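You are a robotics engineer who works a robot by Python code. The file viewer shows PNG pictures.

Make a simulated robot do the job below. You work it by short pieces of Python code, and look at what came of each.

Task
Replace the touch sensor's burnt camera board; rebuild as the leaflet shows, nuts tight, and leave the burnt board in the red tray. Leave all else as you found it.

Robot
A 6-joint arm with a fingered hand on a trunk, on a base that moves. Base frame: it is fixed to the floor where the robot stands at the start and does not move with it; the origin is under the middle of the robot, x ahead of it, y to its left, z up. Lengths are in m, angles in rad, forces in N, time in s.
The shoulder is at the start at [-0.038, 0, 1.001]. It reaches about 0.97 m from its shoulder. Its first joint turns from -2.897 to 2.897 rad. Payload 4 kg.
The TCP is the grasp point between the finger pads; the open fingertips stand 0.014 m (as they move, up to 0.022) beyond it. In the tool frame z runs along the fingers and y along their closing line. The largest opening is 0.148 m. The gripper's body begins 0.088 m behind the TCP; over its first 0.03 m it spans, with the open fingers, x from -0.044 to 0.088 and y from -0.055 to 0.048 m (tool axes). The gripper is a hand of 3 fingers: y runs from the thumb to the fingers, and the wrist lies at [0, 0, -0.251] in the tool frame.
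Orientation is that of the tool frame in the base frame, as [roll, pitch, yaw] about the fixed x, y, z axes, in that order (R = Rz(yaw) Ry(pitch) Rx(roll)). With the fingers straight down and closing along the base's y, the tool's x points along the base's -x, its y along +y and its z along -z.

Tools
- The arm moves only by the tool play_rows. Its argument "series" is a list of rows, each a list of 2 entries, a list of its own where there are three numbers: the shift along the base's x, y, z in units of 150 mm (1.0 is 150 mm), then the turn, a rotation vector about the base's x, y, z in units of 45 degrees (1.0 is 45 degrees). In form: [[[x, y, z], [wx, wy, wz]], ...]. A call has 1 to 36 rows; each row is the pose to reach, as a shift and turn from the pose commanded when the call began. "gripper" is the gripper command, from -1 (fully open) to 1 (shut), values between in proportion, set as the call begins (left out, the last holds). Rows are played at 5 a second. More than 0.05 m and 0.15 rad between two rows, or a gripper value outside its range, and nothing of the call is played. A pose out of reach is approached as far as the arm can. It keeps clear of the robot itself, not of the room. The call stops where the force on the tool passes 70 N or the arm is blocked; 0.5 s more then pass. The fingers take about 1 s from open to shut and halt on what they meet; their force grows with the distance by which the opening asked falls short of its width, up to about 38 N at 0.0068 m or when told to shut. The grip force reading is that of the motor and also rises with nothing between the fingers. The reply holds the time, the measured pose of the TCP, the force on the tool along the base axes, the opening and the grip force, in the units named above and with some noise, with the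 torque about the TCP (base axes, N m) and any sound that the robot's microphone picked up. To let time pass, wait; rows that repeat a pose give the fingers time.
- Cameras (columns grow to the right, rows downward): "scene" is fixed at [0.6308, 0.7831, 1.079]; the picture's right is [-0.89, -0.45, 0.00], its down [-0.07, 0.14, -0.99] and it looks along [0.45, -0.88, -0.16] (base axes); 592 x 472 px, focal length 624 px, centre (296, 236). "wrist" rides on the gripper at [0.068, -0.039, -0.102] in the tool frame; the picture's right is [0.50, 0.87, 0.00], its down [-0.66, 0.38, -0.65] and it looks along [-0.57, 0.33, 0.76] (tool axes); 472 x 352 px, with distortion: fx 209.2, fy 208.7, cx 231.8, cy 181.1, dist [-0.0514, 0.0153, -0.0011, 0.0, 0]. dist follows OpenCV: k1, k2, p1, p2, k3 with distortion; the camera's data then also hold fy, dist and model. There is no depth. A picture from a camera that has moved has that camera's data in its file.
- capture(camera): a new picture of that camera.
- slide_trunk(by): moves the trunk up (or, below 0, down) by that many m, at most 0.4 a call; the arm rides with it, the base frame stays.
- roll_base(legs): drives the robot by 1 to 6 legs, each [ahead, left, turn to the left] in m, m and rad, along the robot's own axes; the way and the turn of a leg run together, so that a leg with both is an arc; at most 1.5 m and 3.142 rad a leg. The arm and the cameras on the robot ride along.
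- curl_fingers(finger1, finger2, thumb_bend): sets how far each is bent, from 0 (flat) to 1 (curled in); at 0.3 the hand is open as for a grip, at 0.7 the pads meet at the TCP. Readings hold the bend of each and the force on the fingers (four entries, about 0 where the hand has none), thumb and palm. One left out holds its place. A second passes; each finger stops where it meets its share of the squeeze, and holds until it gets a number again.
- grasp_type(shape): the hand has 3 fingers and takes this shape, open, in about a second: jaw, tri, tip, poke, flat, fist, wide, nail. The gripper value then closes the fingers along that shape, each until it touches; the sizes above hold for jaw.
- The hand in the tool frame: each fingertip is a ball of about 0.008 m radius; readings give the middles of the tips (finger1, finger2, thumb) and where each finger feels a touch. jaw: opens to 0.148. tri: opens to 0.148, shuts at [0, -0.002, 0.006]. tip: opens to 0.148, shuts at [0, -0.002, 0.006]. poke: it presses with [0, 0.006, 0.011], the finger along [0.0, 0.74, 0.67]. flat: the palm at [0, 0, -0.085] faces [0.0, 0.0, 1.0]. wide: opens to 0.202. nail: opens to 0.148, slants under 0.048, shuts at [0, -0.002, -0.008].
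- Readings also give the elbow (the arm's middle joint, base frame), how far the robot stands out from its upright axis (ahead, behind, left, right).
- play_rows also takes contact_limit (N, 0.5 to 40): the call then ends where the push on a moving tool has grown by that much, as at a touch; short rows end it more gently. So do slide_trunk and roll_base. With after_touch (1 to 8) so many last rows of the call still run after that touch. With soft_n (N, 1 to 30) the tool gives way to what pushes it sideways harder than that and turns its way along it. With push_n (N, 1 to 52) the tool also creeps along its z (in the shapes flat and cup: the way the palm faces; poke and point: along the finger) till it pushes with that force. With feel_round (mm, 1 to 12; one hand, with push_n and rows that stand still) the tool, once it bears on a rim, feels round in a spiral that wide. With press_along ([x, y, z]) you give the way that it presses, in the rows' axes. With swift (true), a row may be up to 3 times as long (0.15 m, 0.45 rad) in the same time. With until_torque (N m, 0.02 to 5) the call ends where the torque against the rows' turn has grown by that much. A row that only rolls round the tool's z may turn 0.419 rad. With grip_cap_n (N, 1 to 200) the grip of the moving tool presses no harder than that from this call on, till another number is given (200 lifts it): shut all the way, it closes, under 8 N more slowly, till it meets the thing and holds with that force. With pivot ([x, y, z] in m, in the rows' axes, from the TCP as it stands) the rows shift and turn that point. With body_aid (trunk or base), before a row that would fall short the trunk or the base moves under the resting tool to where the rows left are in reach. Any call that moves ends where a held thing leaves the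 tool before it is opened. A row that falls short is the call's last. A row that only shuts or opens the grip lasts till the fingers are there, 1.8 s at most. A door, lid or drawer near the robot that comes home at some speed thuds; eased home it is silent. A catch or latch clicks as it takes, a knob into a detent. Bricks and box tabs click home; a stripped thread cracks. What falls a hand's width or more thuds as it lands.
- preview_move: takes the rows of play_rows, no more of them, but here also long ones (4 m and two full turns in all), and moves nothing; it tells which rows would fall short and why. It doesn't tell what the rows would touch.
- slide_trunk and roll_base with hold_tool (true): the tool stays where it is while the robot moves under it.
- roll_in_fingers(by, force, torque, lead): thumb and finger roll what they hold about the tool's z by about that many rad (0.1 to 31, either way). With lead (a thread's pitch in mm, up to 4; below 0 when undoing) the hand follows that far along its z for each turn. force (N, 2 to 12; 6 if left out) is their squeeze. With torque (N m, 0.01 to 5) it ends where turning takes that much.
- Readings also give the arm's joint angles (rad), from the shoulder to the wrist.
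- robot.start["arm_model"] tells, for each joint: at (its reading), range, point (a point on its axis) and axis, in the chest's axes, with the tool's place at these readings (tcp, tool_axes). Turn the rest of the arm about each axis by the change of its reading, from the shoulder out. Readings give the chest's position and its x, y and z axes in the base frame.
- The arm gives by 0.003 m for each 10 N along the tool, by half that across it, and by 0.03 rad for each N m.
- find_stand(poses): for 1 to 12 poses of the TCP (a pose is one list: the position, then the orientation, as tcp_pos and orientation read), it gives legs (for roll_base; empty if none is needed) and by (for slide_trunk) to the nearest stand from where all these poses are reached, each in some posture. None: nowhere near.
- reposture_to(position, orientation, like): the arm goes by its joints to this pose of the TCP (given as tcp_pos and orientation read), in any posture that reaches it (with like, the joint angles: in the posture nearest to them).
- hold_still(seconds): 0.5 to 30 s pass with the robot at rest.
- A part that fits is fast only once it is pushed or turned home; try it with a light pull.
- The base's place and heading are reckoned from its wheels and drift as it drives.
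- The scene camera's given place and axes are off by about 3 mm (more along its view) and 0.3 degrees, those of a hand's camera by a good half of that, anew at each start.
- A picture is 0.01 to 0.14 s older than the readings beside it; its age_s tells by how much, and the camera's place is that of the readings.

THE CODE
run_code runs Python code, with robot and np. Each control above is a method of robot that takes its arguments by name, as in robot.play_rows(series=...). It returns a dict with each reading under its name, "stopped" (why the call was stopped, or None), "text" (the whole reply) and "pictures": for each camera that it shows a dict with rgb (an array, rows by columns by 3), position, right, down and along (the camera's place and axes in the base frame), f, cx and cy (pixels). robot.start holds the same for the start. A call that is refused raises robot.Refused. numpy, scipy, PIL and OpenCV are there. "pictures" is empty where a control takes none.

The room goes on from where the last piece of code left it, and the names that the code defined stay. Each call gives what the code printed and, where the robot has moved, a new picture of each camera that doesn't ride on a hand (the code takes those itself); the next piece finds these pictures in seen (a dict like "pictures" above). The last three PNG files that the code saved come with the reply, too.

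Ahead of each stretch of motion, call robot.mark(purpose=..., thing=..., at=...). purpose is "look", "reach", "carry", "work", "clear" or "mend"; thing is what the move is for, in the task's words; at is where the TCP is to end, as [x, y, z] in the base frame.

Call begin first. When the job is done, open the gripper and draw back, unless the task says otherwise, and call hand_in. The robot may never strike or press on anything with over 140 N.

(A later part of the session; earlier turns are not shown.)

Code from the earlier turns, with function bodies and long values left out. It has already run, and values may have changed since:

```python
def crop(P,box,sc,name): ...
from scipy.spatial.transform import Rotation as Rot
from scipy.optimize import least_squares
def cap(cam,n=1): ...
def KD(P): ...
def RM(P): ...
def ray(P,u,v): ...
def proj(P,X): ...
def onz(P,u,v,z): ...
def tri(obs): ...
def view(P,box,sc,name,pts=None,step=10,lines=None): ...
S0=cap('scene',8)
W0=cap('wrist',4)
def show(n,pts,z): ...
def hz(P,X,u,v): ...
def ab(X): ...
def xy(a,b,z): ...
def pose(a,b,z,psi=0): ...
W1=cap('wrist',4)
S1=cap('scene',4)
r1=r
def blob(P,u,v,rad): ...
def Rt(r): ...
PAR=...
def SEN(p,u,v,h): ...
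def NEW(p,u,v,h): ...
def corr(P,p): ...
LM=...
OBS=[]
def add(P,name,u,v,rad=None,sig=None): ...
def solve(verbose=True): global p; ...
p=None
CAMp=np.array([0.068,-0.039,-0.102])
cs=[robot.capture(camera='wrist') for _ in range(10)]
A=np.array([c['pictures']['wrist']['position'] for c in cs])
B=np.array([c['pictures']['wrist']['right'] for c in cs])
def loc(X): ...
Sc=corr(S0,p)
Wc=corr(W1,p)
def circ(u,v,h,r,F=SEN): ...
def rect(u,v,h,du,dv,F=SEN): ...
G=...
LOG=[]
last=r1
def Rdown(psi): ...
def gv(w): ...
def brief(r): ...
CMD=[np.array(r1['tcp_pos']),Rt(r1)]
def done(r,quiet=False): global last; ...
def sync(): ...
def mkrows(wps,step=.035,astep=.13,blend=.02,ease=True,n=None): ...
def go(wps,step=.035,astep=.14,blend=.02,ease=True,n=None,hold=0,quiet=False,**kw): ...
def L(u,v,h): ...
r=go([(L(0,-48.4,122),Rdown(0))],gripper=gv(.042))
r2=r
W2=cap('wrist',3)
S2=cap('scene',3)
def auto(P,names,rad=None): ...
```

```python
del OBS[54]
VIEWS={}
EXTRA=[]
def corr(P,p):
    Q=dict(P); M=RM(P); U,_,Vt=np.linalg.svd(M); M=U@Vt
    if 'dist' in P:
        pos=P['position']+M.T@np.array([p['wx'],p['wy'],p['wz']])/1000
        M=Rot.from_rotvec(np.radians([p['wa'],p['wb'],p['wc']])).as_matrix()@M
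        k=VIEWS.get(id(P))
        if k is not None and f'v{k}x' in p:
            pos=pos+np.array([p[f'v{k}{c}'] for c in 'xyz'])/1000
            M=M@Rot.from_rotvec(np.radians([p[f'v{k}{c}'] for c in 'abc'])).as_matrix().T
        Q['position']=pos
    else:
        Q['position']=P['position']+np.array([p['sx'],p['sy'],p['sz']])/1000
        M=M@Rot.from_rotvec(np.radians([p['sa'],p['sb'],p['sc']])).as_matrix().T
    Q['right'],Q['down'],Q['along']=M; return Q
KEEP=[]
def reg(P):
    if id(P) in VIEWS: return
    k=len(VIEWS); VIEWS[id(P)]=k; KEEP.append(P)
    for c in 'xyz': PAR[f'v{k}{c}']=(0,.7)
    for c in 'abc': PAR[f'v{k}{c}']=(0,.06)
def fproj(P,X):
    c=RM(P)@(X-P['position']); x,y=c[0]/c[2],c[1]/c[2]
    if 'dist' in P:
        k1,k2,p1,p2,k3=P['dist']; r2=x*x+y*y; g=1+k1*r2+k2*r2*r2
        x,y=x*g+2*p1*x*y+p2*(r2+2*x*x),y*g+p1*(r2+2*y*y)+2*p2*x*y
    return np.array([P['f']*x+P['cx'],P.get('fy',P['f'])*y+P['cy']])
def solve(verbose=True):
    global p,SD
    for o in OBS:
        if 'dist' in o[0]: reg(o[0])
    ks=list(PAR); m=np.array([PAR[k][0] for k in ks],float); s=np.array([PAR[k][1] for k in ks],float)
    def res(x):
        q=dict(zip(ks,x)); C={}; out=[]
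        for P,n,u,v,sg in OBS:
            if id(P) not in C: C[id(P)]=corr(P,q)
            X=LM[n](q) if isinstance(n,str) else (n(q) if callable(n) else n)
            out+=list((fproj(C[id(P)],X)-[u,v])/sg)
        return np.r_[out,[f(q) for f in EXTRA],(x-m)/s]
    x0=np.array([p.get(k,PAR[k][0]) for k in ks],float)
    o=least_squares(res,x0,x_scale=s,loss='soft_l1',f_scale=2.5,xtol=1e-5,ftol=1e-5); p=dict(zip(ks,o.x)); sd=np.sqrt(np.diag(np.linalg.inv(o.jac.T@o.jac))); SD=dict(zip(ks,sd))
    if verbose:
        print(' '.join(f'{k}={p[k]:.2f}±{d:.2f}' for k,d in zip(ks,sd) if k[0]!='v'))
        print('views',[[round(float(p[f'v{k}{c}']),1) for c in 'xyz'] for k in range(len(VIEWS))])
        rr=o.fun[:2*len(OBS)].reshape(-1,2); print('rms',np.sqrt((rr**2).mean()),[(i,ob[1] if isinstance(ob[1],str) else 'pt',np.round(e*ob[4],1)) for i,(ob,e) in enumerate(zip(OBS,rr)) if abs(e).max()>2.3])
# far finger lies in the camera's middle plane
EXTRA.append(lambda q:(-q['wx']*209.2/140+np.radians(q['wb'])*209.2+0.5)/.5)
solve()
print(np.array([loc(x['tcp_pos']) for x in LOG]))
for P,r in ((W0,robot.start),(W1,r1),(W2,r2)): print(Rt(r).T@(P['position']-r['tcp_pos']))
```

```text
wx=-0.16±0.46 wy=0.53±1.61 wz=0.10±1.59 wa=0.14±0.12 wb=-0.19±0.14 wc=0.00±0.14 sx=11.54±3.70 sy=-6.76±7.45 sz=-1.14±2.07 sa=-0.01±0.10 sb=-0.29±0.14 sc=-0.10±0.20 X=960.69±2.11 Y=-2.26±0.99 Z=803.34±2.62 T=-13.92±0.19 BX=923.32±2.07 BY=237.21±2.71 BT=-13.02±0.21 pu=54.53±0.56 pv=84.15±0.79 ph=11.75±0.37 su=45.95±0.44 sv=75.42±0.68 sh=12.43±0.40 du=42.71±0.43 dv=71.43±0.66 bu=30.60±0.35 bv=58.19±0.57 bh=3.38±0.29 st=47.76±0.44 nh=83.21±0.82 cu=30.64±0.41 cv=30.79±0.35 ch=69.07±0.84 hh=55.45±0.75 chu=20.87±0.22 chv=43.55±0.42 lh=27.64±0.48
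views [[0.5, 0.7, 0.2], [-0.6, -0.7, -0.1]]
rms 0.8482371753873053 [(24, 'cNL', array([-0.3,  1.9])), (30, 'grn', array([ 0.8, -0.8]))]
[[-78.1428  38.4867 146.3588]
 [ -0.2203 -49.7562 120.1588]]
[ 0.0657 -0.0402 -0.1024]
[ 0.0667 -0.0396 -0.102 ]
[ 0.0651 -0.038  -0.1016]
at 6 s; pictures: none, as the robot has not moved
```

```python
PAR['rho']=(2,2); PAR['tb']=(8,.8)
def tcp_of(P,q=None):
    # tool pose from the camera's data
    M=RM(P); U,_,Vt=np.linalg.svd(M); M=U@Vt; R=M.T@MC
    return P['position']-R@CAMp,R
MC=np.array([[.5,.8660,0],[-.6552,.3783,-.6538],[-.5662,.3269,.7567]]); U,_,Vt=np.linalg.svd(MC); MC=U@Vt
CAMp=np.array([.0660,-.0391,-.102])
def tipw(P,r,q,i,rad=None):
    t,R=tcp_of(P); t=(t+np.array(r['tcp_pos']))/2
    a=np.radians([30,150,-90][i]); rr=rad+q['rho']/1000
    return t+R@np.array([rr*np.cos(a),rr*np.sin(a),.006+q['tb']/1000])
for i,(u,v) in enumerate([(427.7,263.8),(312.3,253.5),(400.6,243.2)]): OBS.append((S1,lambda q,i=i:tipw(W1,r1,q,i,.0815),u,v,.6))
for i,(u,v) in enumerate([(377.5,262.6),(342.8,257.4)]): OBS.append((S2,lambda q,i=i:tipw(W2,r2,q,i,.029+.002),u,v,.9))
solve()
print(loc(tcp_of(W2)[0]))
```

```text
wx=-0.14±0.44 wy=0.36±0.88 wz=1.05±1.06 wa=0.15±0.12 wb=-0.19±0.13 wc=0.01±0.13 sx=10.86±2.96 sy=-0.90±5.36 sz=-2.76±1.84 sa=-0.05±0.10 sb=-0.33±0.13 sc=-0.13±0.17 X=961.91±0.62 Y=-1.83±0.69 Z=800.76±1.33 T=-13.93±0.17 BX=924.31±0.75 BY=239.40±1.77 BT=-13.02±0.19 pu=54.89±0.47 pv=84.74±0.62 ph=11.88±0.37 su=46.26±0.34 sv=75.94±0.51 sh=12.56±0.40 du=43.00±0.35 dv=71.92±0.50 bu=30.80±0.30 bv=58.60±0.45 bh=3.36±0.29 st=48.10±0.34 nh=83.84±0.68 cu=30.84±0.37 cv=31.01±0.30 ch=69.58±0.75 hh=55.86±0.69 chu=21.02±0.18 chv=43.85±0.34 lh=27.75±0.46 rho=2.51±0.72 tb=7.70±0.75
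views [[0.4, 1.0, 0.2], [-0.4, -0.9, -0.3]]
rms 0.8580745239344135 [(24, 'cNL', array([-0.3,  1.8])), (30, 'grn', array([ 0.8, -0.8]))]
[ -0.4443 -49.167  122.3701]
at 6 s; pictures: none, as the robot has not moved
```

```python
import time
def look(n=2,wait=.4):
    time.sleep(wait); return cap('wrist',n),cap('scene',n)
for k,v in dict(pu=55,pv=85,su=46,sv=76,du=43,dv=72,st=48,ph=12).items(): PAR[k]=(v,.15)
solve()
r=go([(L(0,-48,87.5),Rdown(0))],step=.012)
W3,S3=look(); r3=r
print(loc(tcp_of(W3)[0]))
view(W3,(120,10,380,220),5,'a.png'); view(S3,(295,220,435,345),7,'b.png')
```

```text
wx=-0.10±0.44 wy=0.38±0.87 wz=1.00±0.87 wa=0.15±0.12 wb=-0.17±0.13 wc=0.02±0.13 sx=10.87±2.41 sy=-0.68±1.94 sz=-2.95±1.61 sa=-0.07±0.09 sb=-0.33±0.13 sc=-0.14±0.17 X=961.89±0.50 Y=-1.85±0.69 Z=800.68±0.90 T=-13.92±0.17 BX=924.34±0.74 BY=239.41±0.86 BT=-13.02±0.19 pu=54.97±0.14 pv=84.95±0.14 ph=11.99±0.14 su=46.14±0.12 sv=76.00±0.12 sh=12.59±0.29 du=42.99±0.12 dv=71.98±0.12 bu=30.79±0.23 bv=58.62±0.26 bh=3.36±0.27 st=48.06±0.11 nh=83.97±0.33 cu=30.83±0.31 cv=31.02±0.23 ch=69.72±0.55 hh=55.95±0.53 chu=21.02±0.12 chv=43.86±0.19 lh=27.76±0.41 rho=2.52±0.53 tb=7.70±0.73
views [[0.4, 1.0, 0.2], [-0.4, -0.9, -0.3]]
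rms 0.8661829588511027 [(24, 'cNL', array([-0.3,  1.8])), (30, 'grn', array([ 0.8, -0.8])), (57, 'holeR', array([0.4, 0.6]))]
t 7.5 loc [ -0.7 -46.7  88.1] psi 0.1 tilt [-0.06 -0.02] F [0.2, -0.1, 0.1] M [-0.01, 0.02, 0.02] w 0.0424 gf 0.1 ff [0.1, 0.0, 0.1, 0.0, 0.0, 0.1] stop None
    bend: [0.58, 0.58, 0.58]
    fingertips: [[0.0251, 0.0157, 0.0057], [-0.0248, 0.0149, 0.0057], [0.0004, -0.0294, 0.006]]
    joint angles: [0.335, 0.19, 0.0, 1.902, 0.084, 0.866, -1.721]
    joints allow a turn about the tool's z of: [4.712, -1.222]
[ -0.595  -45.6269  88.407 ]
at 7 s; pictures: scene, a.png, b.png
```

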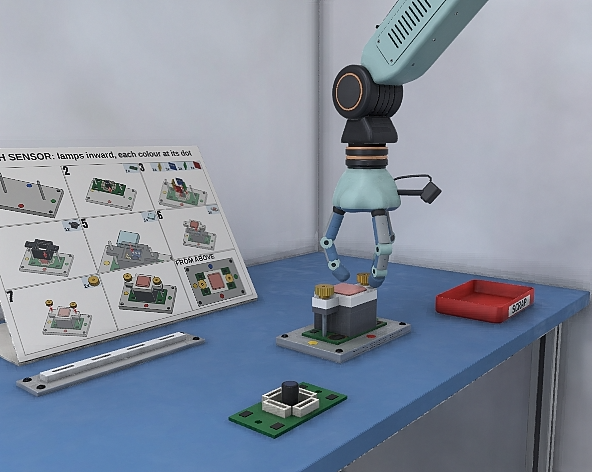

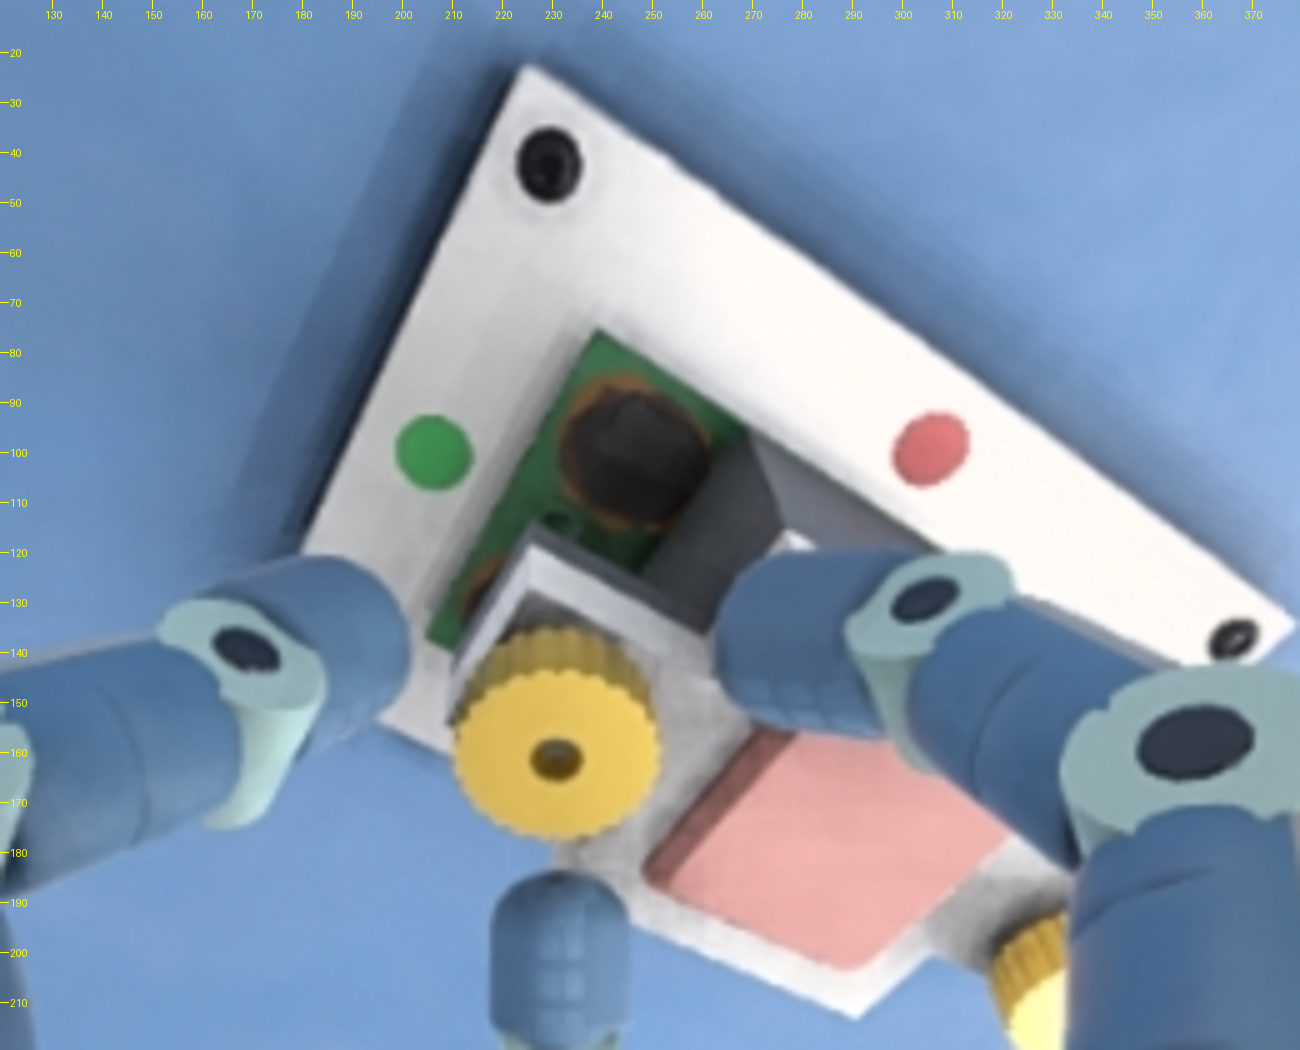

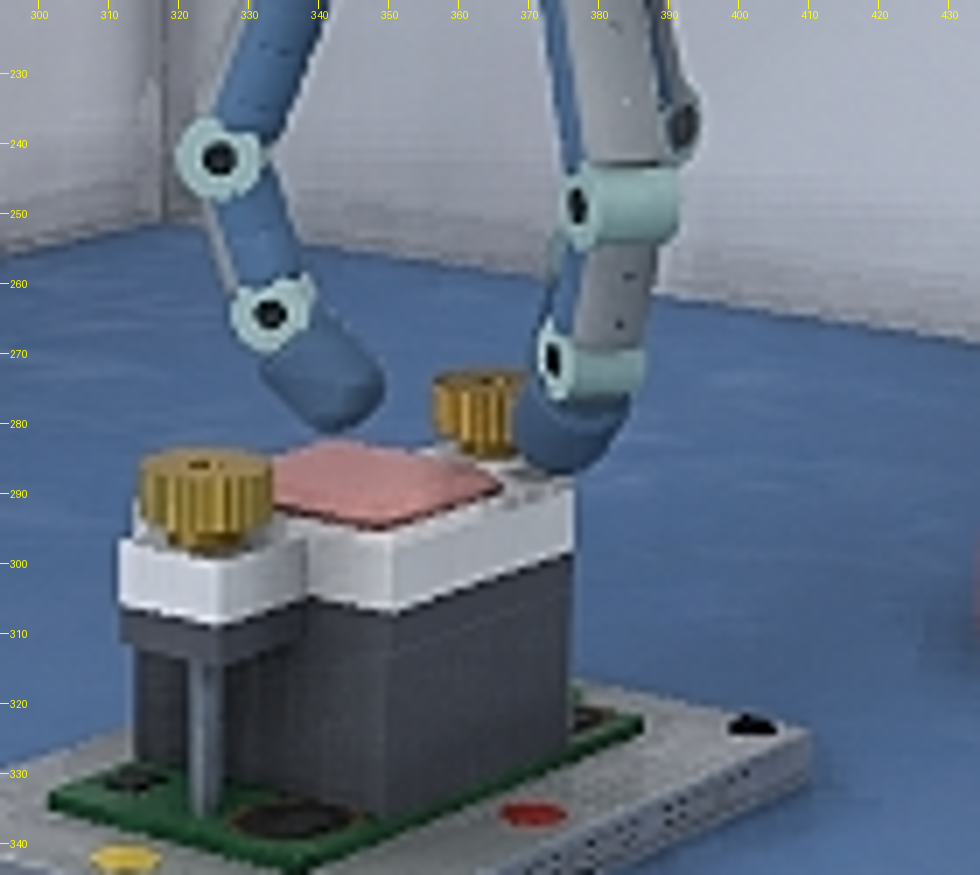

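```python
auto(W3,['red','grn','sNR','sNL','nutR'])
solve()
def tool_of(P):
    # tool pose as fitted from the picture
    Q=corr(P,p); M=RM(Q); M0=Rot.from_rotvec(np.radians([p['wa'],p['wb'],p['wc']])).as_matrix().T@M
    pos=Q['position']-M0.T@np.array([p['wx'],p['wy'],p['wz']])/1000; R=M0.T@MC
    return pos-R@CAMp,R
for P in (W2,W3):
    t,R=tool_of(P); print(loc(t),R.T@(LM['nutR'](p)-t)*1000)
print(Rt(r3).T@(W3['position']-r3['tcp_pos']))
```

```text
red [303.9  99. ] (305.58, 99.44); grn [204.9  99.8] (206.41, 100.19); sNR [227.7  42.1] (229.28, 42.55); sNL [364.5 137. ] (366.14, 138.9); nutR [228.8 160.4] (230.82, 161.55); 
wx=-0.11±0.43 wy=0.25±0.82 wz=1.15±0.84 wa=0.14±0.11 wb=-0.17±0.12 wc=0.04±0.13 sx=10.85±2.38 sy=-0.34±1.89 sz=-3.02±1.61 sa=-0.08±0.09 sb=-0.35±0.13 sc=-0.14±0.17 X=961.75±0.49 Y=-1.42±0.58 Z=800.80±0.89 T=-13.97±0.17 BX=924.24±0.72 BY=239.82±0.77 BT=-13.02±0.19 pu=54.96±0.14 pv=84.94±0.14 ph=11.98±0.14 su=46.06±0.10 sv=76.04±0.11 sh=12.78±0.27 du=43.01±0.11 dv=71.95±0.12 bu=30.78±0.23 bv=58.61±0.26 bh=3.41±0.26 st=48.04±0.10 nh=84.02±0.30 cu=30.82±0.31 cv=31.01±0.23 ch=69.79±0.55 hh=56.02±0.53 chu=21.02±0.11 chv=43.86±0.19 lh=27.80±0.41 rho=2.55±0.53 tb=7.65±0.73
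views [[0.3, 1.4, 0.5], [-0.5, -0.5, 0.0], [0.1, -0.6, -0.7]]
rms 0.9054022968067182 [(24, 'cNL', array([-0.4,  1.8])), (30, 'grn', array([ 0.9, -0.9])), (57, 'holeR', array([0.4, 0.6])), (69, 'sNL', array([-0. , -0.8]))]
[ -0.5091 -50.0518 122.3776] [-0.5564  1.9768 38.3606]
[ -0.0678 -46.6358  87.5985] [-0.0692 -1.3994  3.5806]
[ 0.0658 -0.0382 -0.1023]
at 7 s; pictures: none, as the robot has not moved
```

```python
r=go([(CMD[0]+(L(0,-1.2,0)-L(0,0,0)),CMD[1])],n=2,gripper=gv(.031))
robot.mark(purpose='work',thing='right nut',at=list(L(0,-48,90)))
r=done(robot.roll_in_fingers(by=-12.5,lead=-1.0,force=8))
W4,S4=look(); r4=r
view(W4,(150,80,330,220),6,'a.png'); view(S4,(295,220,435,345),7,'b.png')
```

```text
t 8.6 loc [  0.2 -49.5  88. ] psi 0.1 tilt [-0.01 -0.03] F [-0.2, -0.1, 0.0] M [-0.02, -0.01, -0.03] w 0.0304 gf 0.0 ff [0.0, 0.1, 0.0, 0.0, 0.0, 0.1] stop None
    bend: [0.62, 0.62, 0.62]
    fingertips: [[0.0193, 0.0123, 0.0061], [-0.0206, 0.0105, 0.0064], [-0.0005, -0.0233, 0.0061]]
    joint angles: [0.339, 0.19, 0.0, 1.902, 0.086, 0.866, -1.726]
    joints allow a turn about the tool's z of: [4.712, -1.222]
t 62.1 loc [  1.8 -49.4  99.1] psi -141.7 tilt [-0.84 -0.09] F [-0.5, -2.7, -1.8] M [-0.03, 0.0, 0.01] w 0.0004 gf 7.8 ff [8.0, 8.5, 0.0, 0.0, 0.1, 0.0] stop the grip shut on nothing
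    mean force: [2.07, -2.78, 0.5]
    bend: [0.67, 0.67, 0.73]
    fingertips: [[0.0126, 0.0027, 0.0082], [-0.0119, 0.0033, 0.0066], [0.0002, -0.0019, 0.0033]]
    touch: [[0.0093, 0.0046, 0.0143], [-0.0092, 0.0045, 0.0151], -]
    joint angles: [0.337, 0.183, 0.0, 1.873, 0.075, 0.913, 0.759]
    fingers rolled: -7.645
    strokes: 5
at 62 s; pictures: scene, a.png, b.png
```

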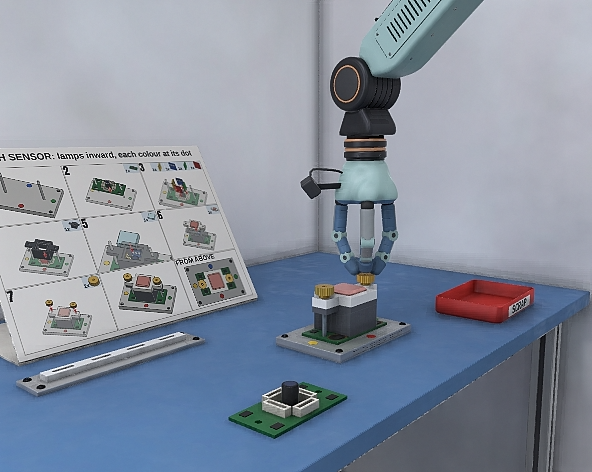

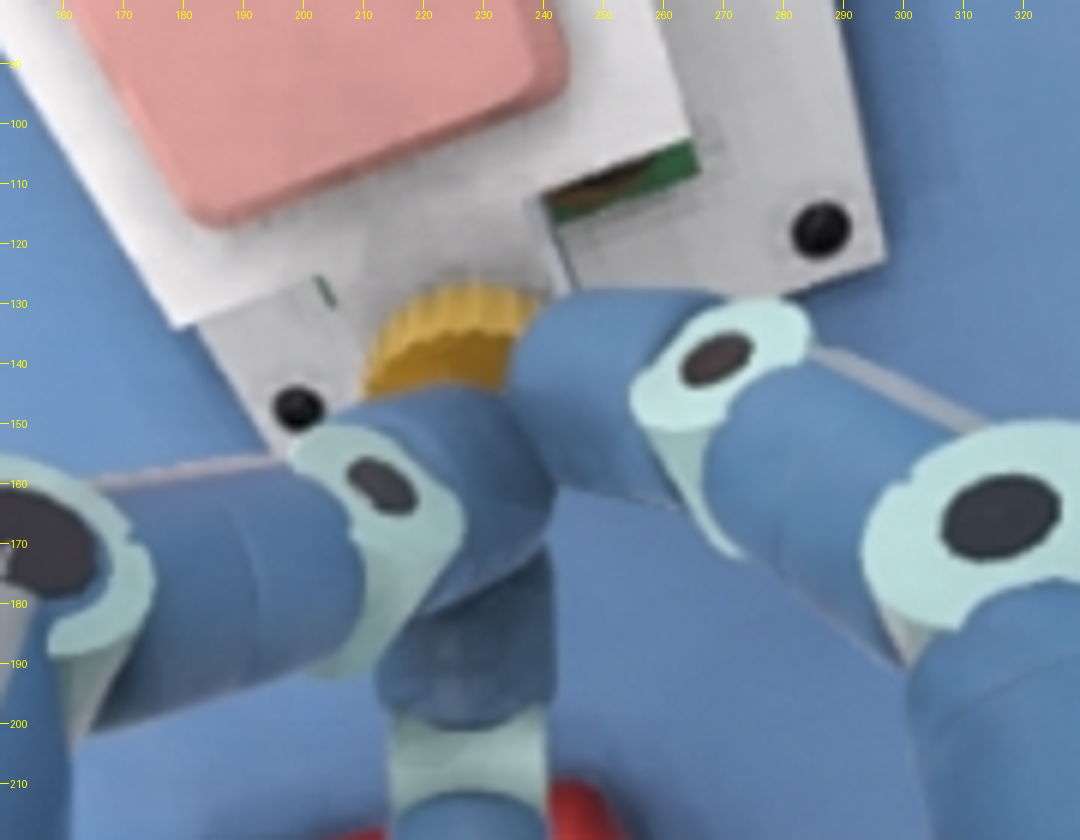

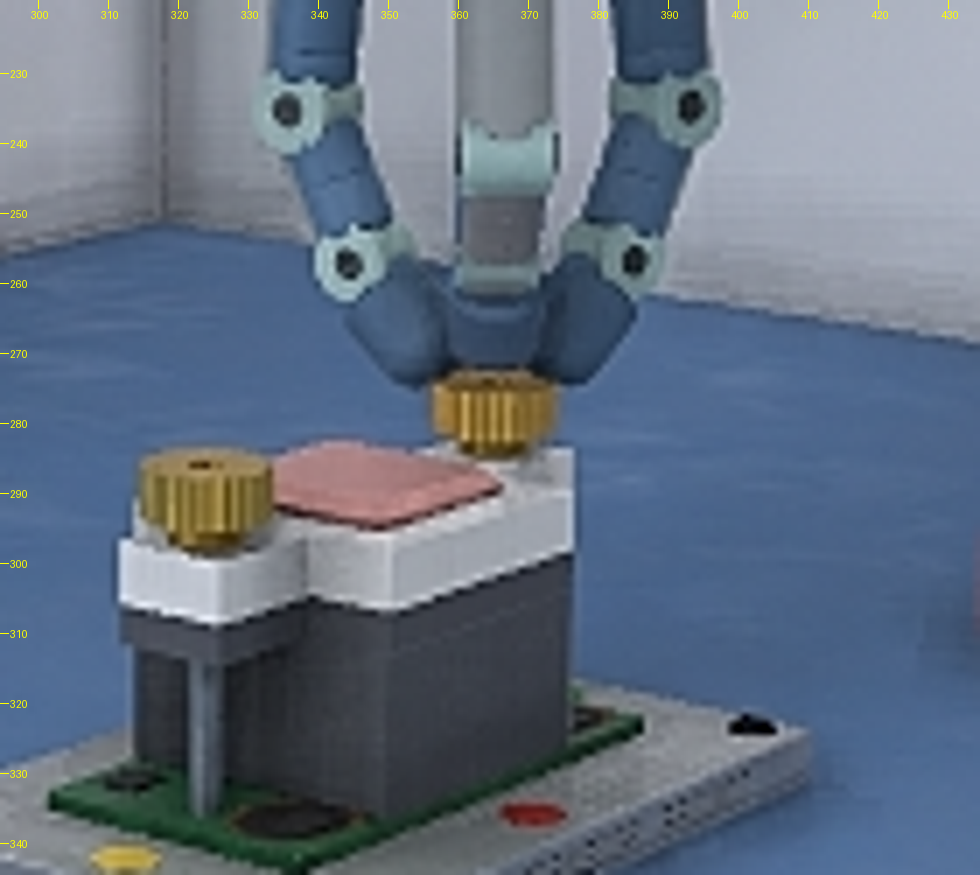

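```python
print(r4['text'])
a=np.concatenate([S0['rgb'][266:292,350:382],S2['rgb'][266:292,350:382],S4['rgb'][266:292,350:382]],1)
crop(a,(0,0,96,26),14,'a.png')
for S in (S0,S1,S2,S4): print(np.round(S['rgb'][277:281,356:375,0].mean(0)).astype(int))
for S in (S0,S2,S4): print(np.round((S['rgb'][270:288,362:368,0].astype(float)-S['rgb'][270:288,362:368,2]).mean(1)).astype(int))
```

```text
t: 62.1
tcp_pos: [0.9516, -0.0498, 0.8999]
orientation: [-3.137, 0.014, 0.424]
contact_force: [-0.5, -2.7, -1.8]
mean force: [2.07, -2.78, 0.5]
moment: [-0.03, 0.0, 0.01]
gripper_width: 0.0004
gripper_force: 7.8
shape: tip
bend: [0.67, 0.67, 0.73]
finger forces: [8.0, 8.5, 0.0, 0.0, 0.1, 0.0]
fingertips: [[0.0126, 0.0027, 0.0082], [-0.0119, 0.0033, 0.0066], [0.0002, -0.0019, 0.0033]]
touch: [[0.0093, 0.0046, 0.0143], [-0.0092, 0.0045, 0.0151], -]
joint angles: [0.337, 0.183, 0.0, 1.873, 0.075, 0.913, 0.759]
elbow: [0.683, 0.0609, 1.3353]
trunk travel left (down, up): [-0.15, 0.167]
robot x, y, heading: [0.5481, 0.0948, -0.005]
stands out: [0.473, 0.316, 0.329, 0.26]
chest position: [0.4832, 0.0974, 1.0067]
chest axes: [[0.9805, -0.0103, -0.1962], [0.0106, 0.9999, 0.0003], [0.1961, -0.0024, 0.9806]]
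fingers rolled: -7.645
strokes: 5
stopped: the grip shut on nothing
[ 98 144 157 150 122 194 123 157 120 171 123 180 128 138 125 139 124 116 112]
[ 96 138 150 146 118 184 116 152 117 167 120 173 126 134 125 134 126 119 117]
[ 96 142 156 150 120 190 119 156 119 172 121 176 126 136 126 135 126 120 117]
[ 94 146 157 151 121 190 120 155 116 170 120 175 125 132 120 132 120 113 106]
[-66 -54 -20  23  50  64  79  91  94  94  94  92  86  72  51  26  14  19]
[-64 -52 -20  22  47  61  78  90  93  93  92  91  85  72  52  27  14  18]
[-40 -32  -8  28  51  64  78  89  92  91  91  90  84  70  49  26  13  18]
at 62 s; pictures: a.png
```

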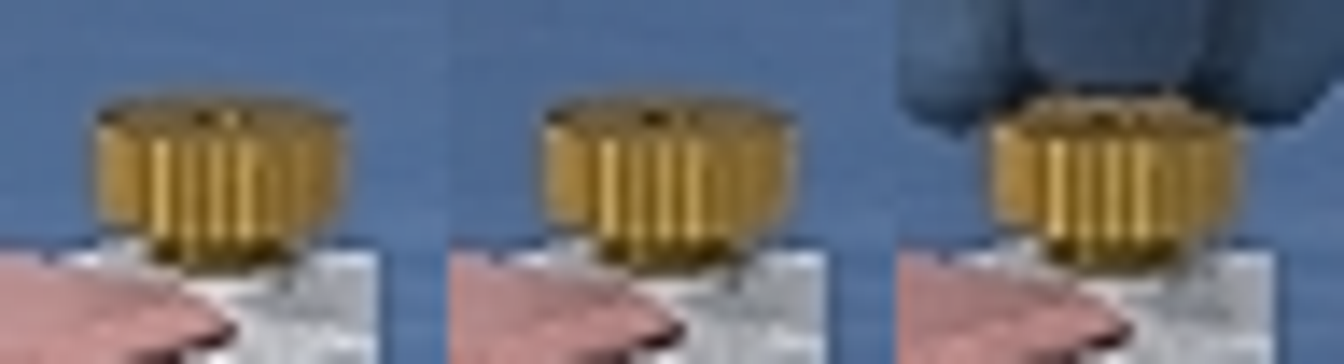

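```python
def resync(W=None,r=None):
    r=r or last; t=np.array(r['tcp_pos']); R=Rt(r)
    if W is not None:
        t2,R2=tcp_of(W); t=(t+t2)/2; R=Rot.from_matrix([R,R2]).mean().as_matrix()
    CMD[0]=t; CMD[1]=R
resync(W4); print(loc(CMD[0]))
def psi_of(R): 
    return (np.degrees(np.arctan2(-R[1,0],-R[0,0]))-p['T']+272)%360-272
def rollrows(deg,rate=.40,ease=True):
    a=np.radians(deg); N=int(np.ceil(abs(a)/rate*(1.15 if ease else 1)))
    t=np.arange(1,N+1)/N
    if ease and N>5:
        e=.12; t=np.where(t<e,t*t/(2*e*(1-e)),np.where(t>1-e,1-(1-t)**2/(2*e*(1-e)),(t-e/2)/(1-e)))
    return a*t
robot.mark(purpose='mend',thing='right nut',at=list(L(0,-48,86.3)))
r=go([(L(0,-48,99),Rdown(-205)),(L(0,-48,86.3),Rdown(-240))],astep=.145,blend=.03,gripper=gv(.036),grip_cap_n=30)
W5,S5=look(); r5=r
t,R=tcp_of(W5); print(loc(t)); print(blob(W5,231,161,7), proj(corr(W5,p),LM['nutR'](p)))
view(W5,(150,80,330,220),6,'a.png'); view(S5,(295,220,435,345),7,'b.png')
```

```text
[  2.9322 -49.0882  99.1538]
t 65.4 loc [ -1.8 -47.7  85.4] psi -240.0 tilt [-0.02 -0.48] F [0.1, -0.1, 1.2] M [-0.01, 0.02, -0.01] w 0.0359 gf 0.0 ff [0.1, 0.1, 0.0, 0.1, 0.0, 0.0] stop None
    bend: [0.6, 0.61, 0.6]
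    fingertips: [[0.0219, 0.0126, 0.006], [-0.0221, 0.0125, 0.0059], [-0.0002, -0.0249, 0.006]]
    joint angles: [0.33, 0.187, 0.0, 1.913, 0.075, 0.855, 2.478]
    joints allow a turn about the tool's z of: [0.524, -5.411]
[  1.2155 -49.536   87.3401]
(np.float64(231.45), np.float64(161.58)) [[231.6043 165.0276]]
at 65 s; pictures: scene, a.png, b.png
```

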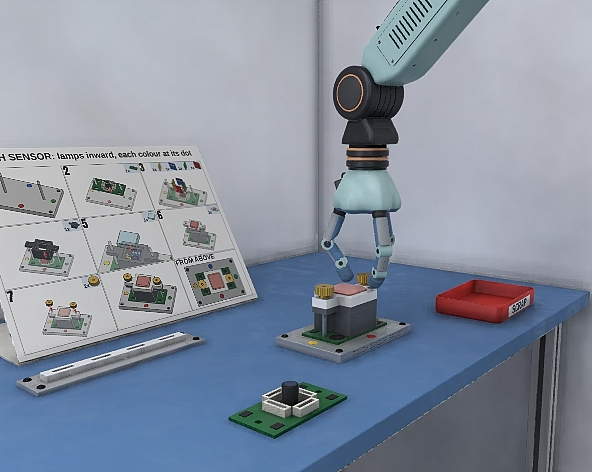

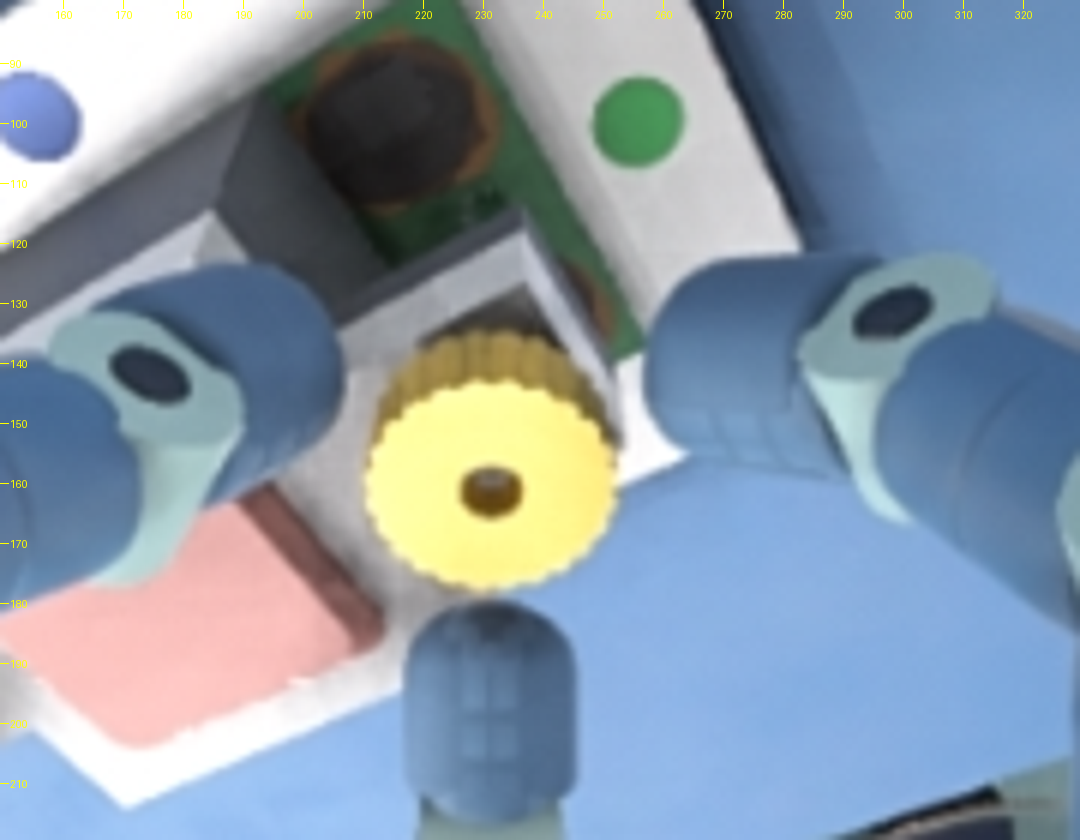

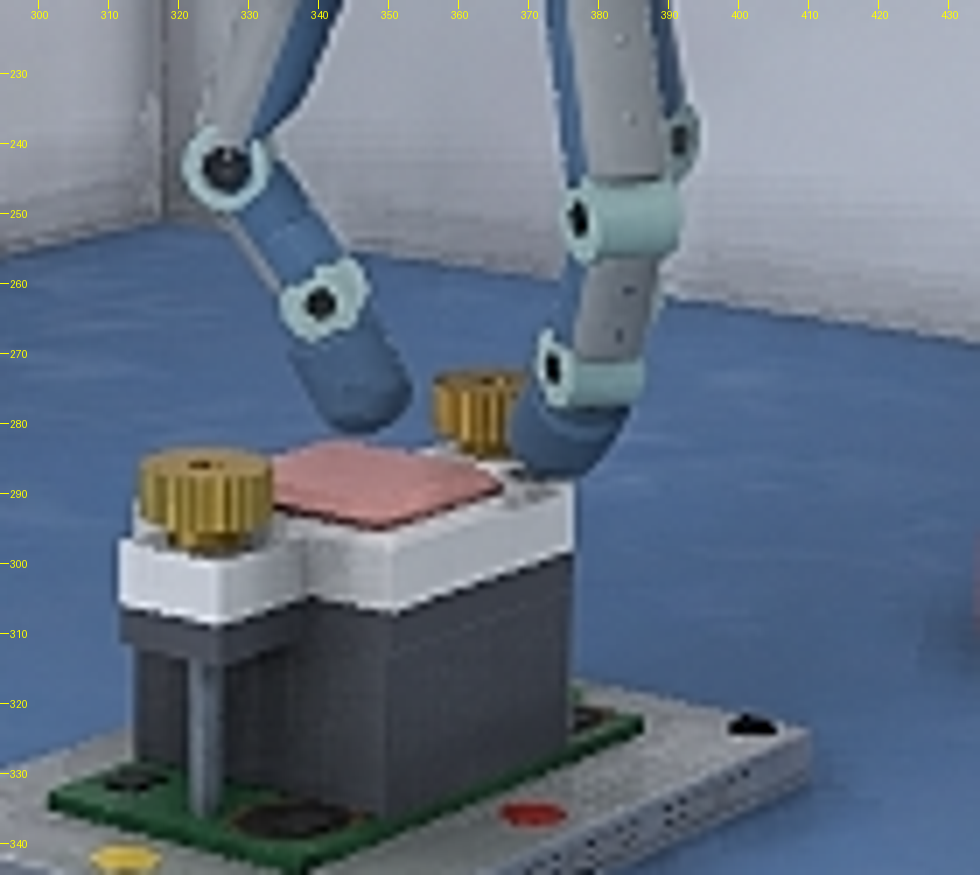

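```python
def still(n,**kw):
    r=robot.play_rows(series=[[[0,0,0],[0,0,0]]]*n,**kw); return done(r)
def turn(deg,dz=0,rate=.40,pre=0,quiet=False,**kw):
    A=rollrows(deg,rate); rows=[[[0,0,0],[0,0,0]]]*pre+[[[0,0,dz*a/A[-1]/.15],[0,0,a/(np.pi/4)]] for a in A]
    r=robot.play_rows(series=rows,**kw); done(r,quiet)
    if r['stopped']: sync()
    else: CMD[0]=CMD[0]+[0,0,dz]; CMD[1]=Rot.from_rotvec([0,0,np.radians(deg)]).as_matrix()@CMD[1]
    return r
robot.mark(purpose='work',thing='right nut',at=list(L(0,-48,86.3)))
r=still(1,gripper=1,grip_cap_n=30)
if r['gripper_width']>.018:
    r=turn(25,rate=.08,until_torque=1.0)
W6,S6=look(); r6=r
view(W6,(150,80,330,220),6,'a.png'); view(S6,(295,220,435,345),7,'b.png')
```

```text
t 67.5 loc [ -1.9 -48.1  85. ] psi -240.0 tilt [-0.02 -0.48] F [0.3, -2.5, -0.3] M [-0.04, -0.05, -0.04] w 0.0216 gf 30.3 ff [25.3, 24.3, 0.1, 0.0, 28.4, 0.0] stop None
    mean force: [0.08, -0.41, 0.13]
    bend: [0.66, 0.67, 0.64]
    fingertips: [[0.0145, 0.0106, 0.0055], [-0.0124, 0.0086, 0.005], [-0.0001, -0.0179, 0.005]]
    touch: [[0.0114, 0.0066, 0.0052], [-0.009, 0.005, 0.005], [-0.0012, -0.0139, 0.0047]]
    joint angles: [0.33, 0.185, 0.0, 1.915, 0.075, 0.853, 2.478]
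    joints allow a turn about the tool's z of: [0.524, -5.411]
t 69.4 loc [ -4.  -47.1  85.7] psi -215.4 tilt [-0.21 -0.25] F [-4.7, 3.5, -0.1] M [0.01, -0.03, -0.2] w 0.0211 gf 30.1 ff [31.0, 22.0, 0.0, 0.0, 29.1, 0.1] stop None
    bend: [0.66, 0.69, 0.64]
    fingertips: [[0.0111, 0.013, 0.0052], [-0.0138, 0.0017, 0.0036], [-0.001, -0.0171, 0.0052]]
    touch: [[0.0097, 0.0088, 0.005], [-0.0087, 0.0009, 0.0039], [0.0004, -0.013, 0.0049]]
    joint angles: [0.333, 0.185, 0.0, 1.918, 0.08, 0.853, 2.042]
    joints allow a turn about the tool's z of: [0.873, -5.061]
at 69 s; pictures: scene, a.png, b.png
```

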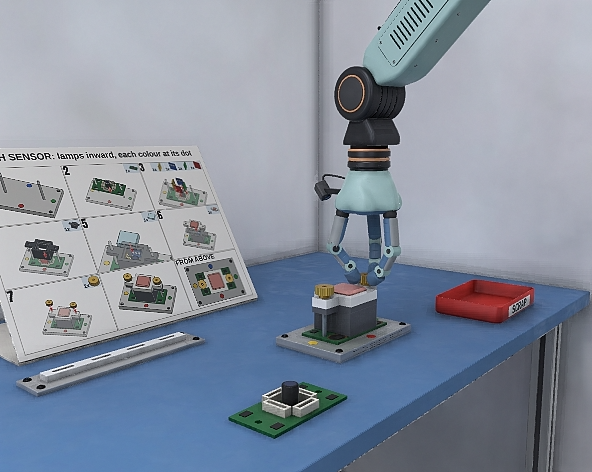

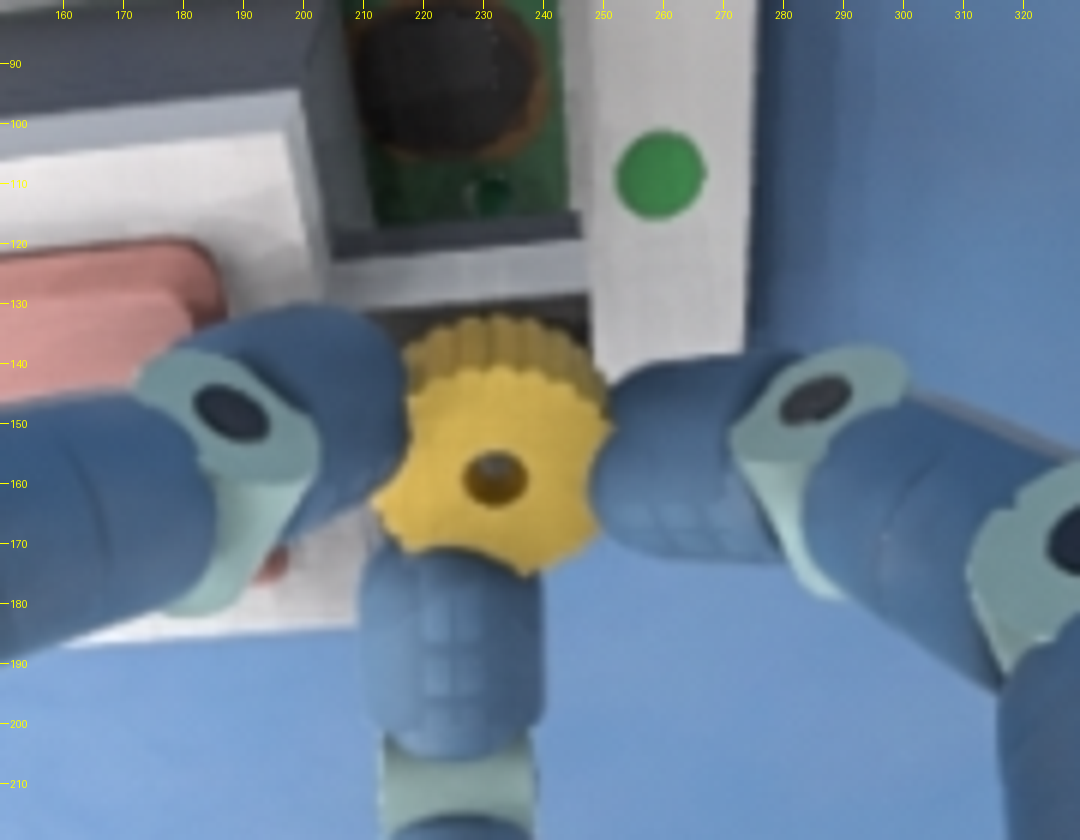

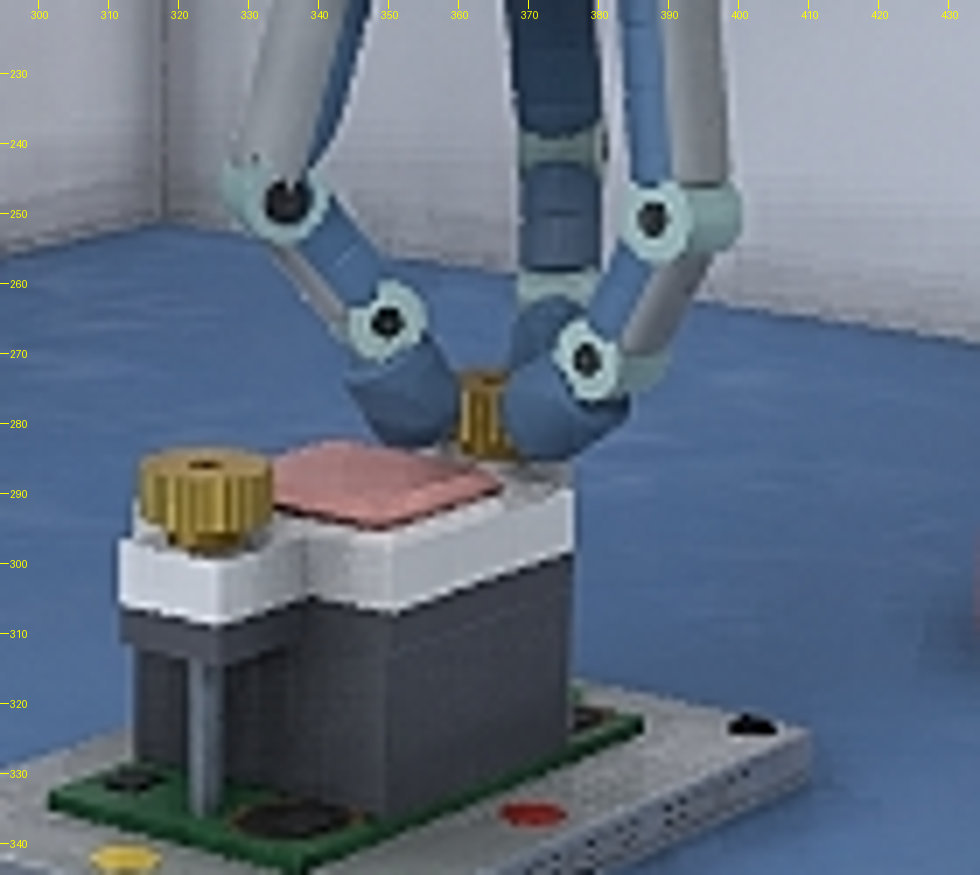

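```python
r=turn(35,rate=.1,until_torque=0.8)
W7,S7=look(); r7=r
view(W7,(150,80,330,220),6,'a.png'); view(S7,(295,220,435,345),7,'b.png')
```

```text
t 71.5 loc [ -8.5 -42.9  84.8] psi -179.7 tilt [-0.19 -0.05] F [-7.9, 15.9, 0.4] M [0.0, 0.06, 0.07] w 0.0133 gf 29.9 ff [0.0, 0.0, 0.0, 0.1, 44.3, 0.0] stop None
    bend: [0.78, 0.74, 0.66]
    fingertips: [[-0.0098, 0.005, -0.0052], [-0.0055, -0.007, 0.0002], [0.0002, -0.0097, 0.0006]]
    touch: [-, -, [-0.0013, -0.007, 0.0027]]
    joint angles: [0.328, 0.18, 0.0, 1.93, 0.087, 0.85, 1.421]
    joints allow a turn about the tool's z of: [1.571, -4.363]
at 71 s; pictures: scene, a.png, b.png
```

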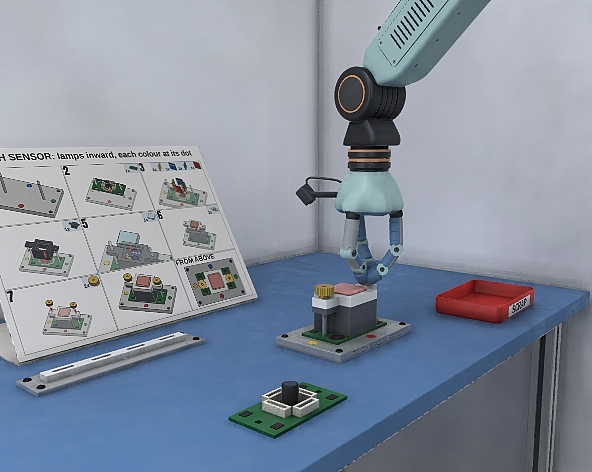

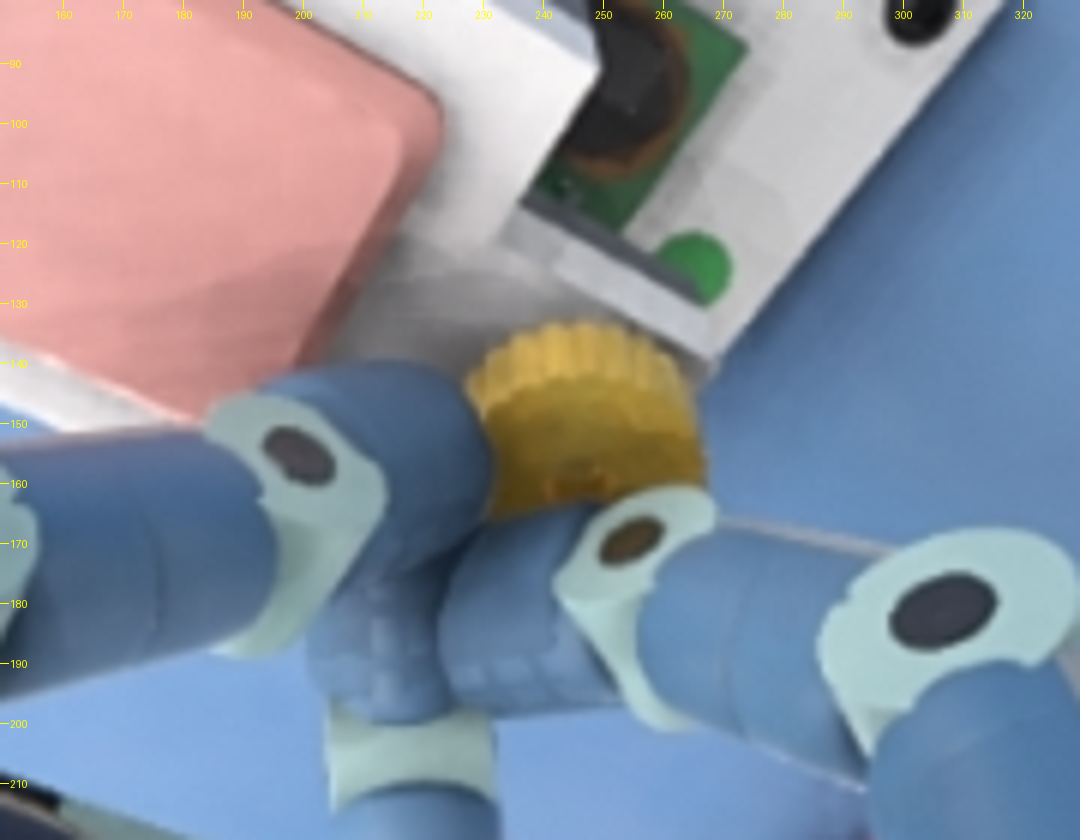

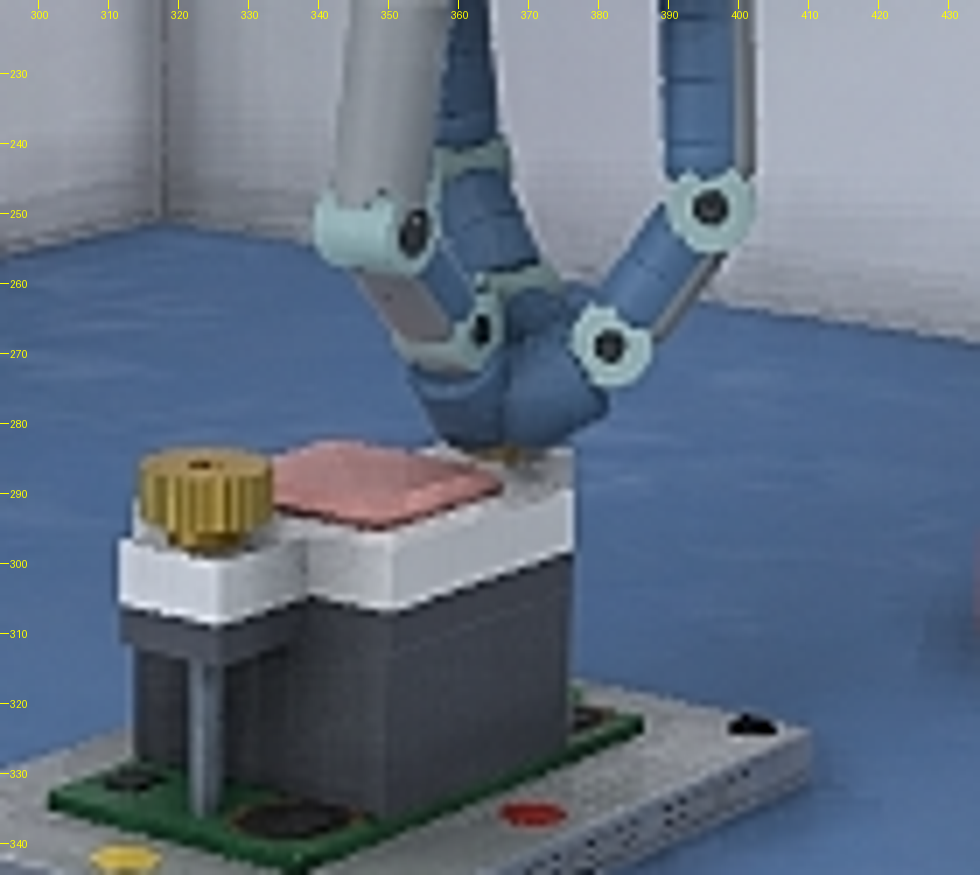

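```python
robot.mark(purpose='mend',thing='right nut',at=list(L(0,-48,101)))
r=go([(CMD[0]+[0,0,.015],CMD[1])],n=5,hold=3,gripper=gv(.036))
W8,S8=look(3,.6); r8=r
a=np.concatenate([S0['rgb'][266:292,350:382],S4['rgb'][266:292,350:382],S8['rgb'][266:292,350:382]],1)
crop(a,(0,0,96,26),14,'b.png')
for S in (S0,S4,S8): print(np.round(S['rgb'][277:281,356:375,0].mean(0)).astype(int))
view(W8,(150,80,330,220),6,'a.png')
```

```text
t 73.6 loc [ -2.  -46.2 100.6] psi -180.1 tilt [ 0.38 -0.13] F [0.4, 0.7, 0.7] M [0.02, 0.02, 0.04] w 0.0351 gf 0.1 ff [0.1, 0.0, 0.0, 0.0, 0.0, 0.0] stop None
    mean force: [0.06, 0.05, -0.08]
    bend: [0.6, 0.6, 0.61]
    fingertips: [[0.0234, 0.0125, 0.0062], [-0.0228, 0.0142, 0.0058], [0.0001, -0.0251, 0.0052]]
    joint angles: [0.335, 0.161, 0.0, 1.902, 0.084, 0.89, 1.422]
    joints allow a turn about the tool's z of: [1.571, -4.363]
[ 98 144 157 150 122 194 123 157 120 171 123 180 128 138 125 139 124 116 112]
[ 94 146 157 151 121 190 120 155 116 170 120 175 125 132 120 132 120 113 106]
[ 95 124 128 110 140  99 163 100 137 109 140 117 140 114 125 108 120  86  88]
at 74 s; pictures: scene, b.png, a.png
```

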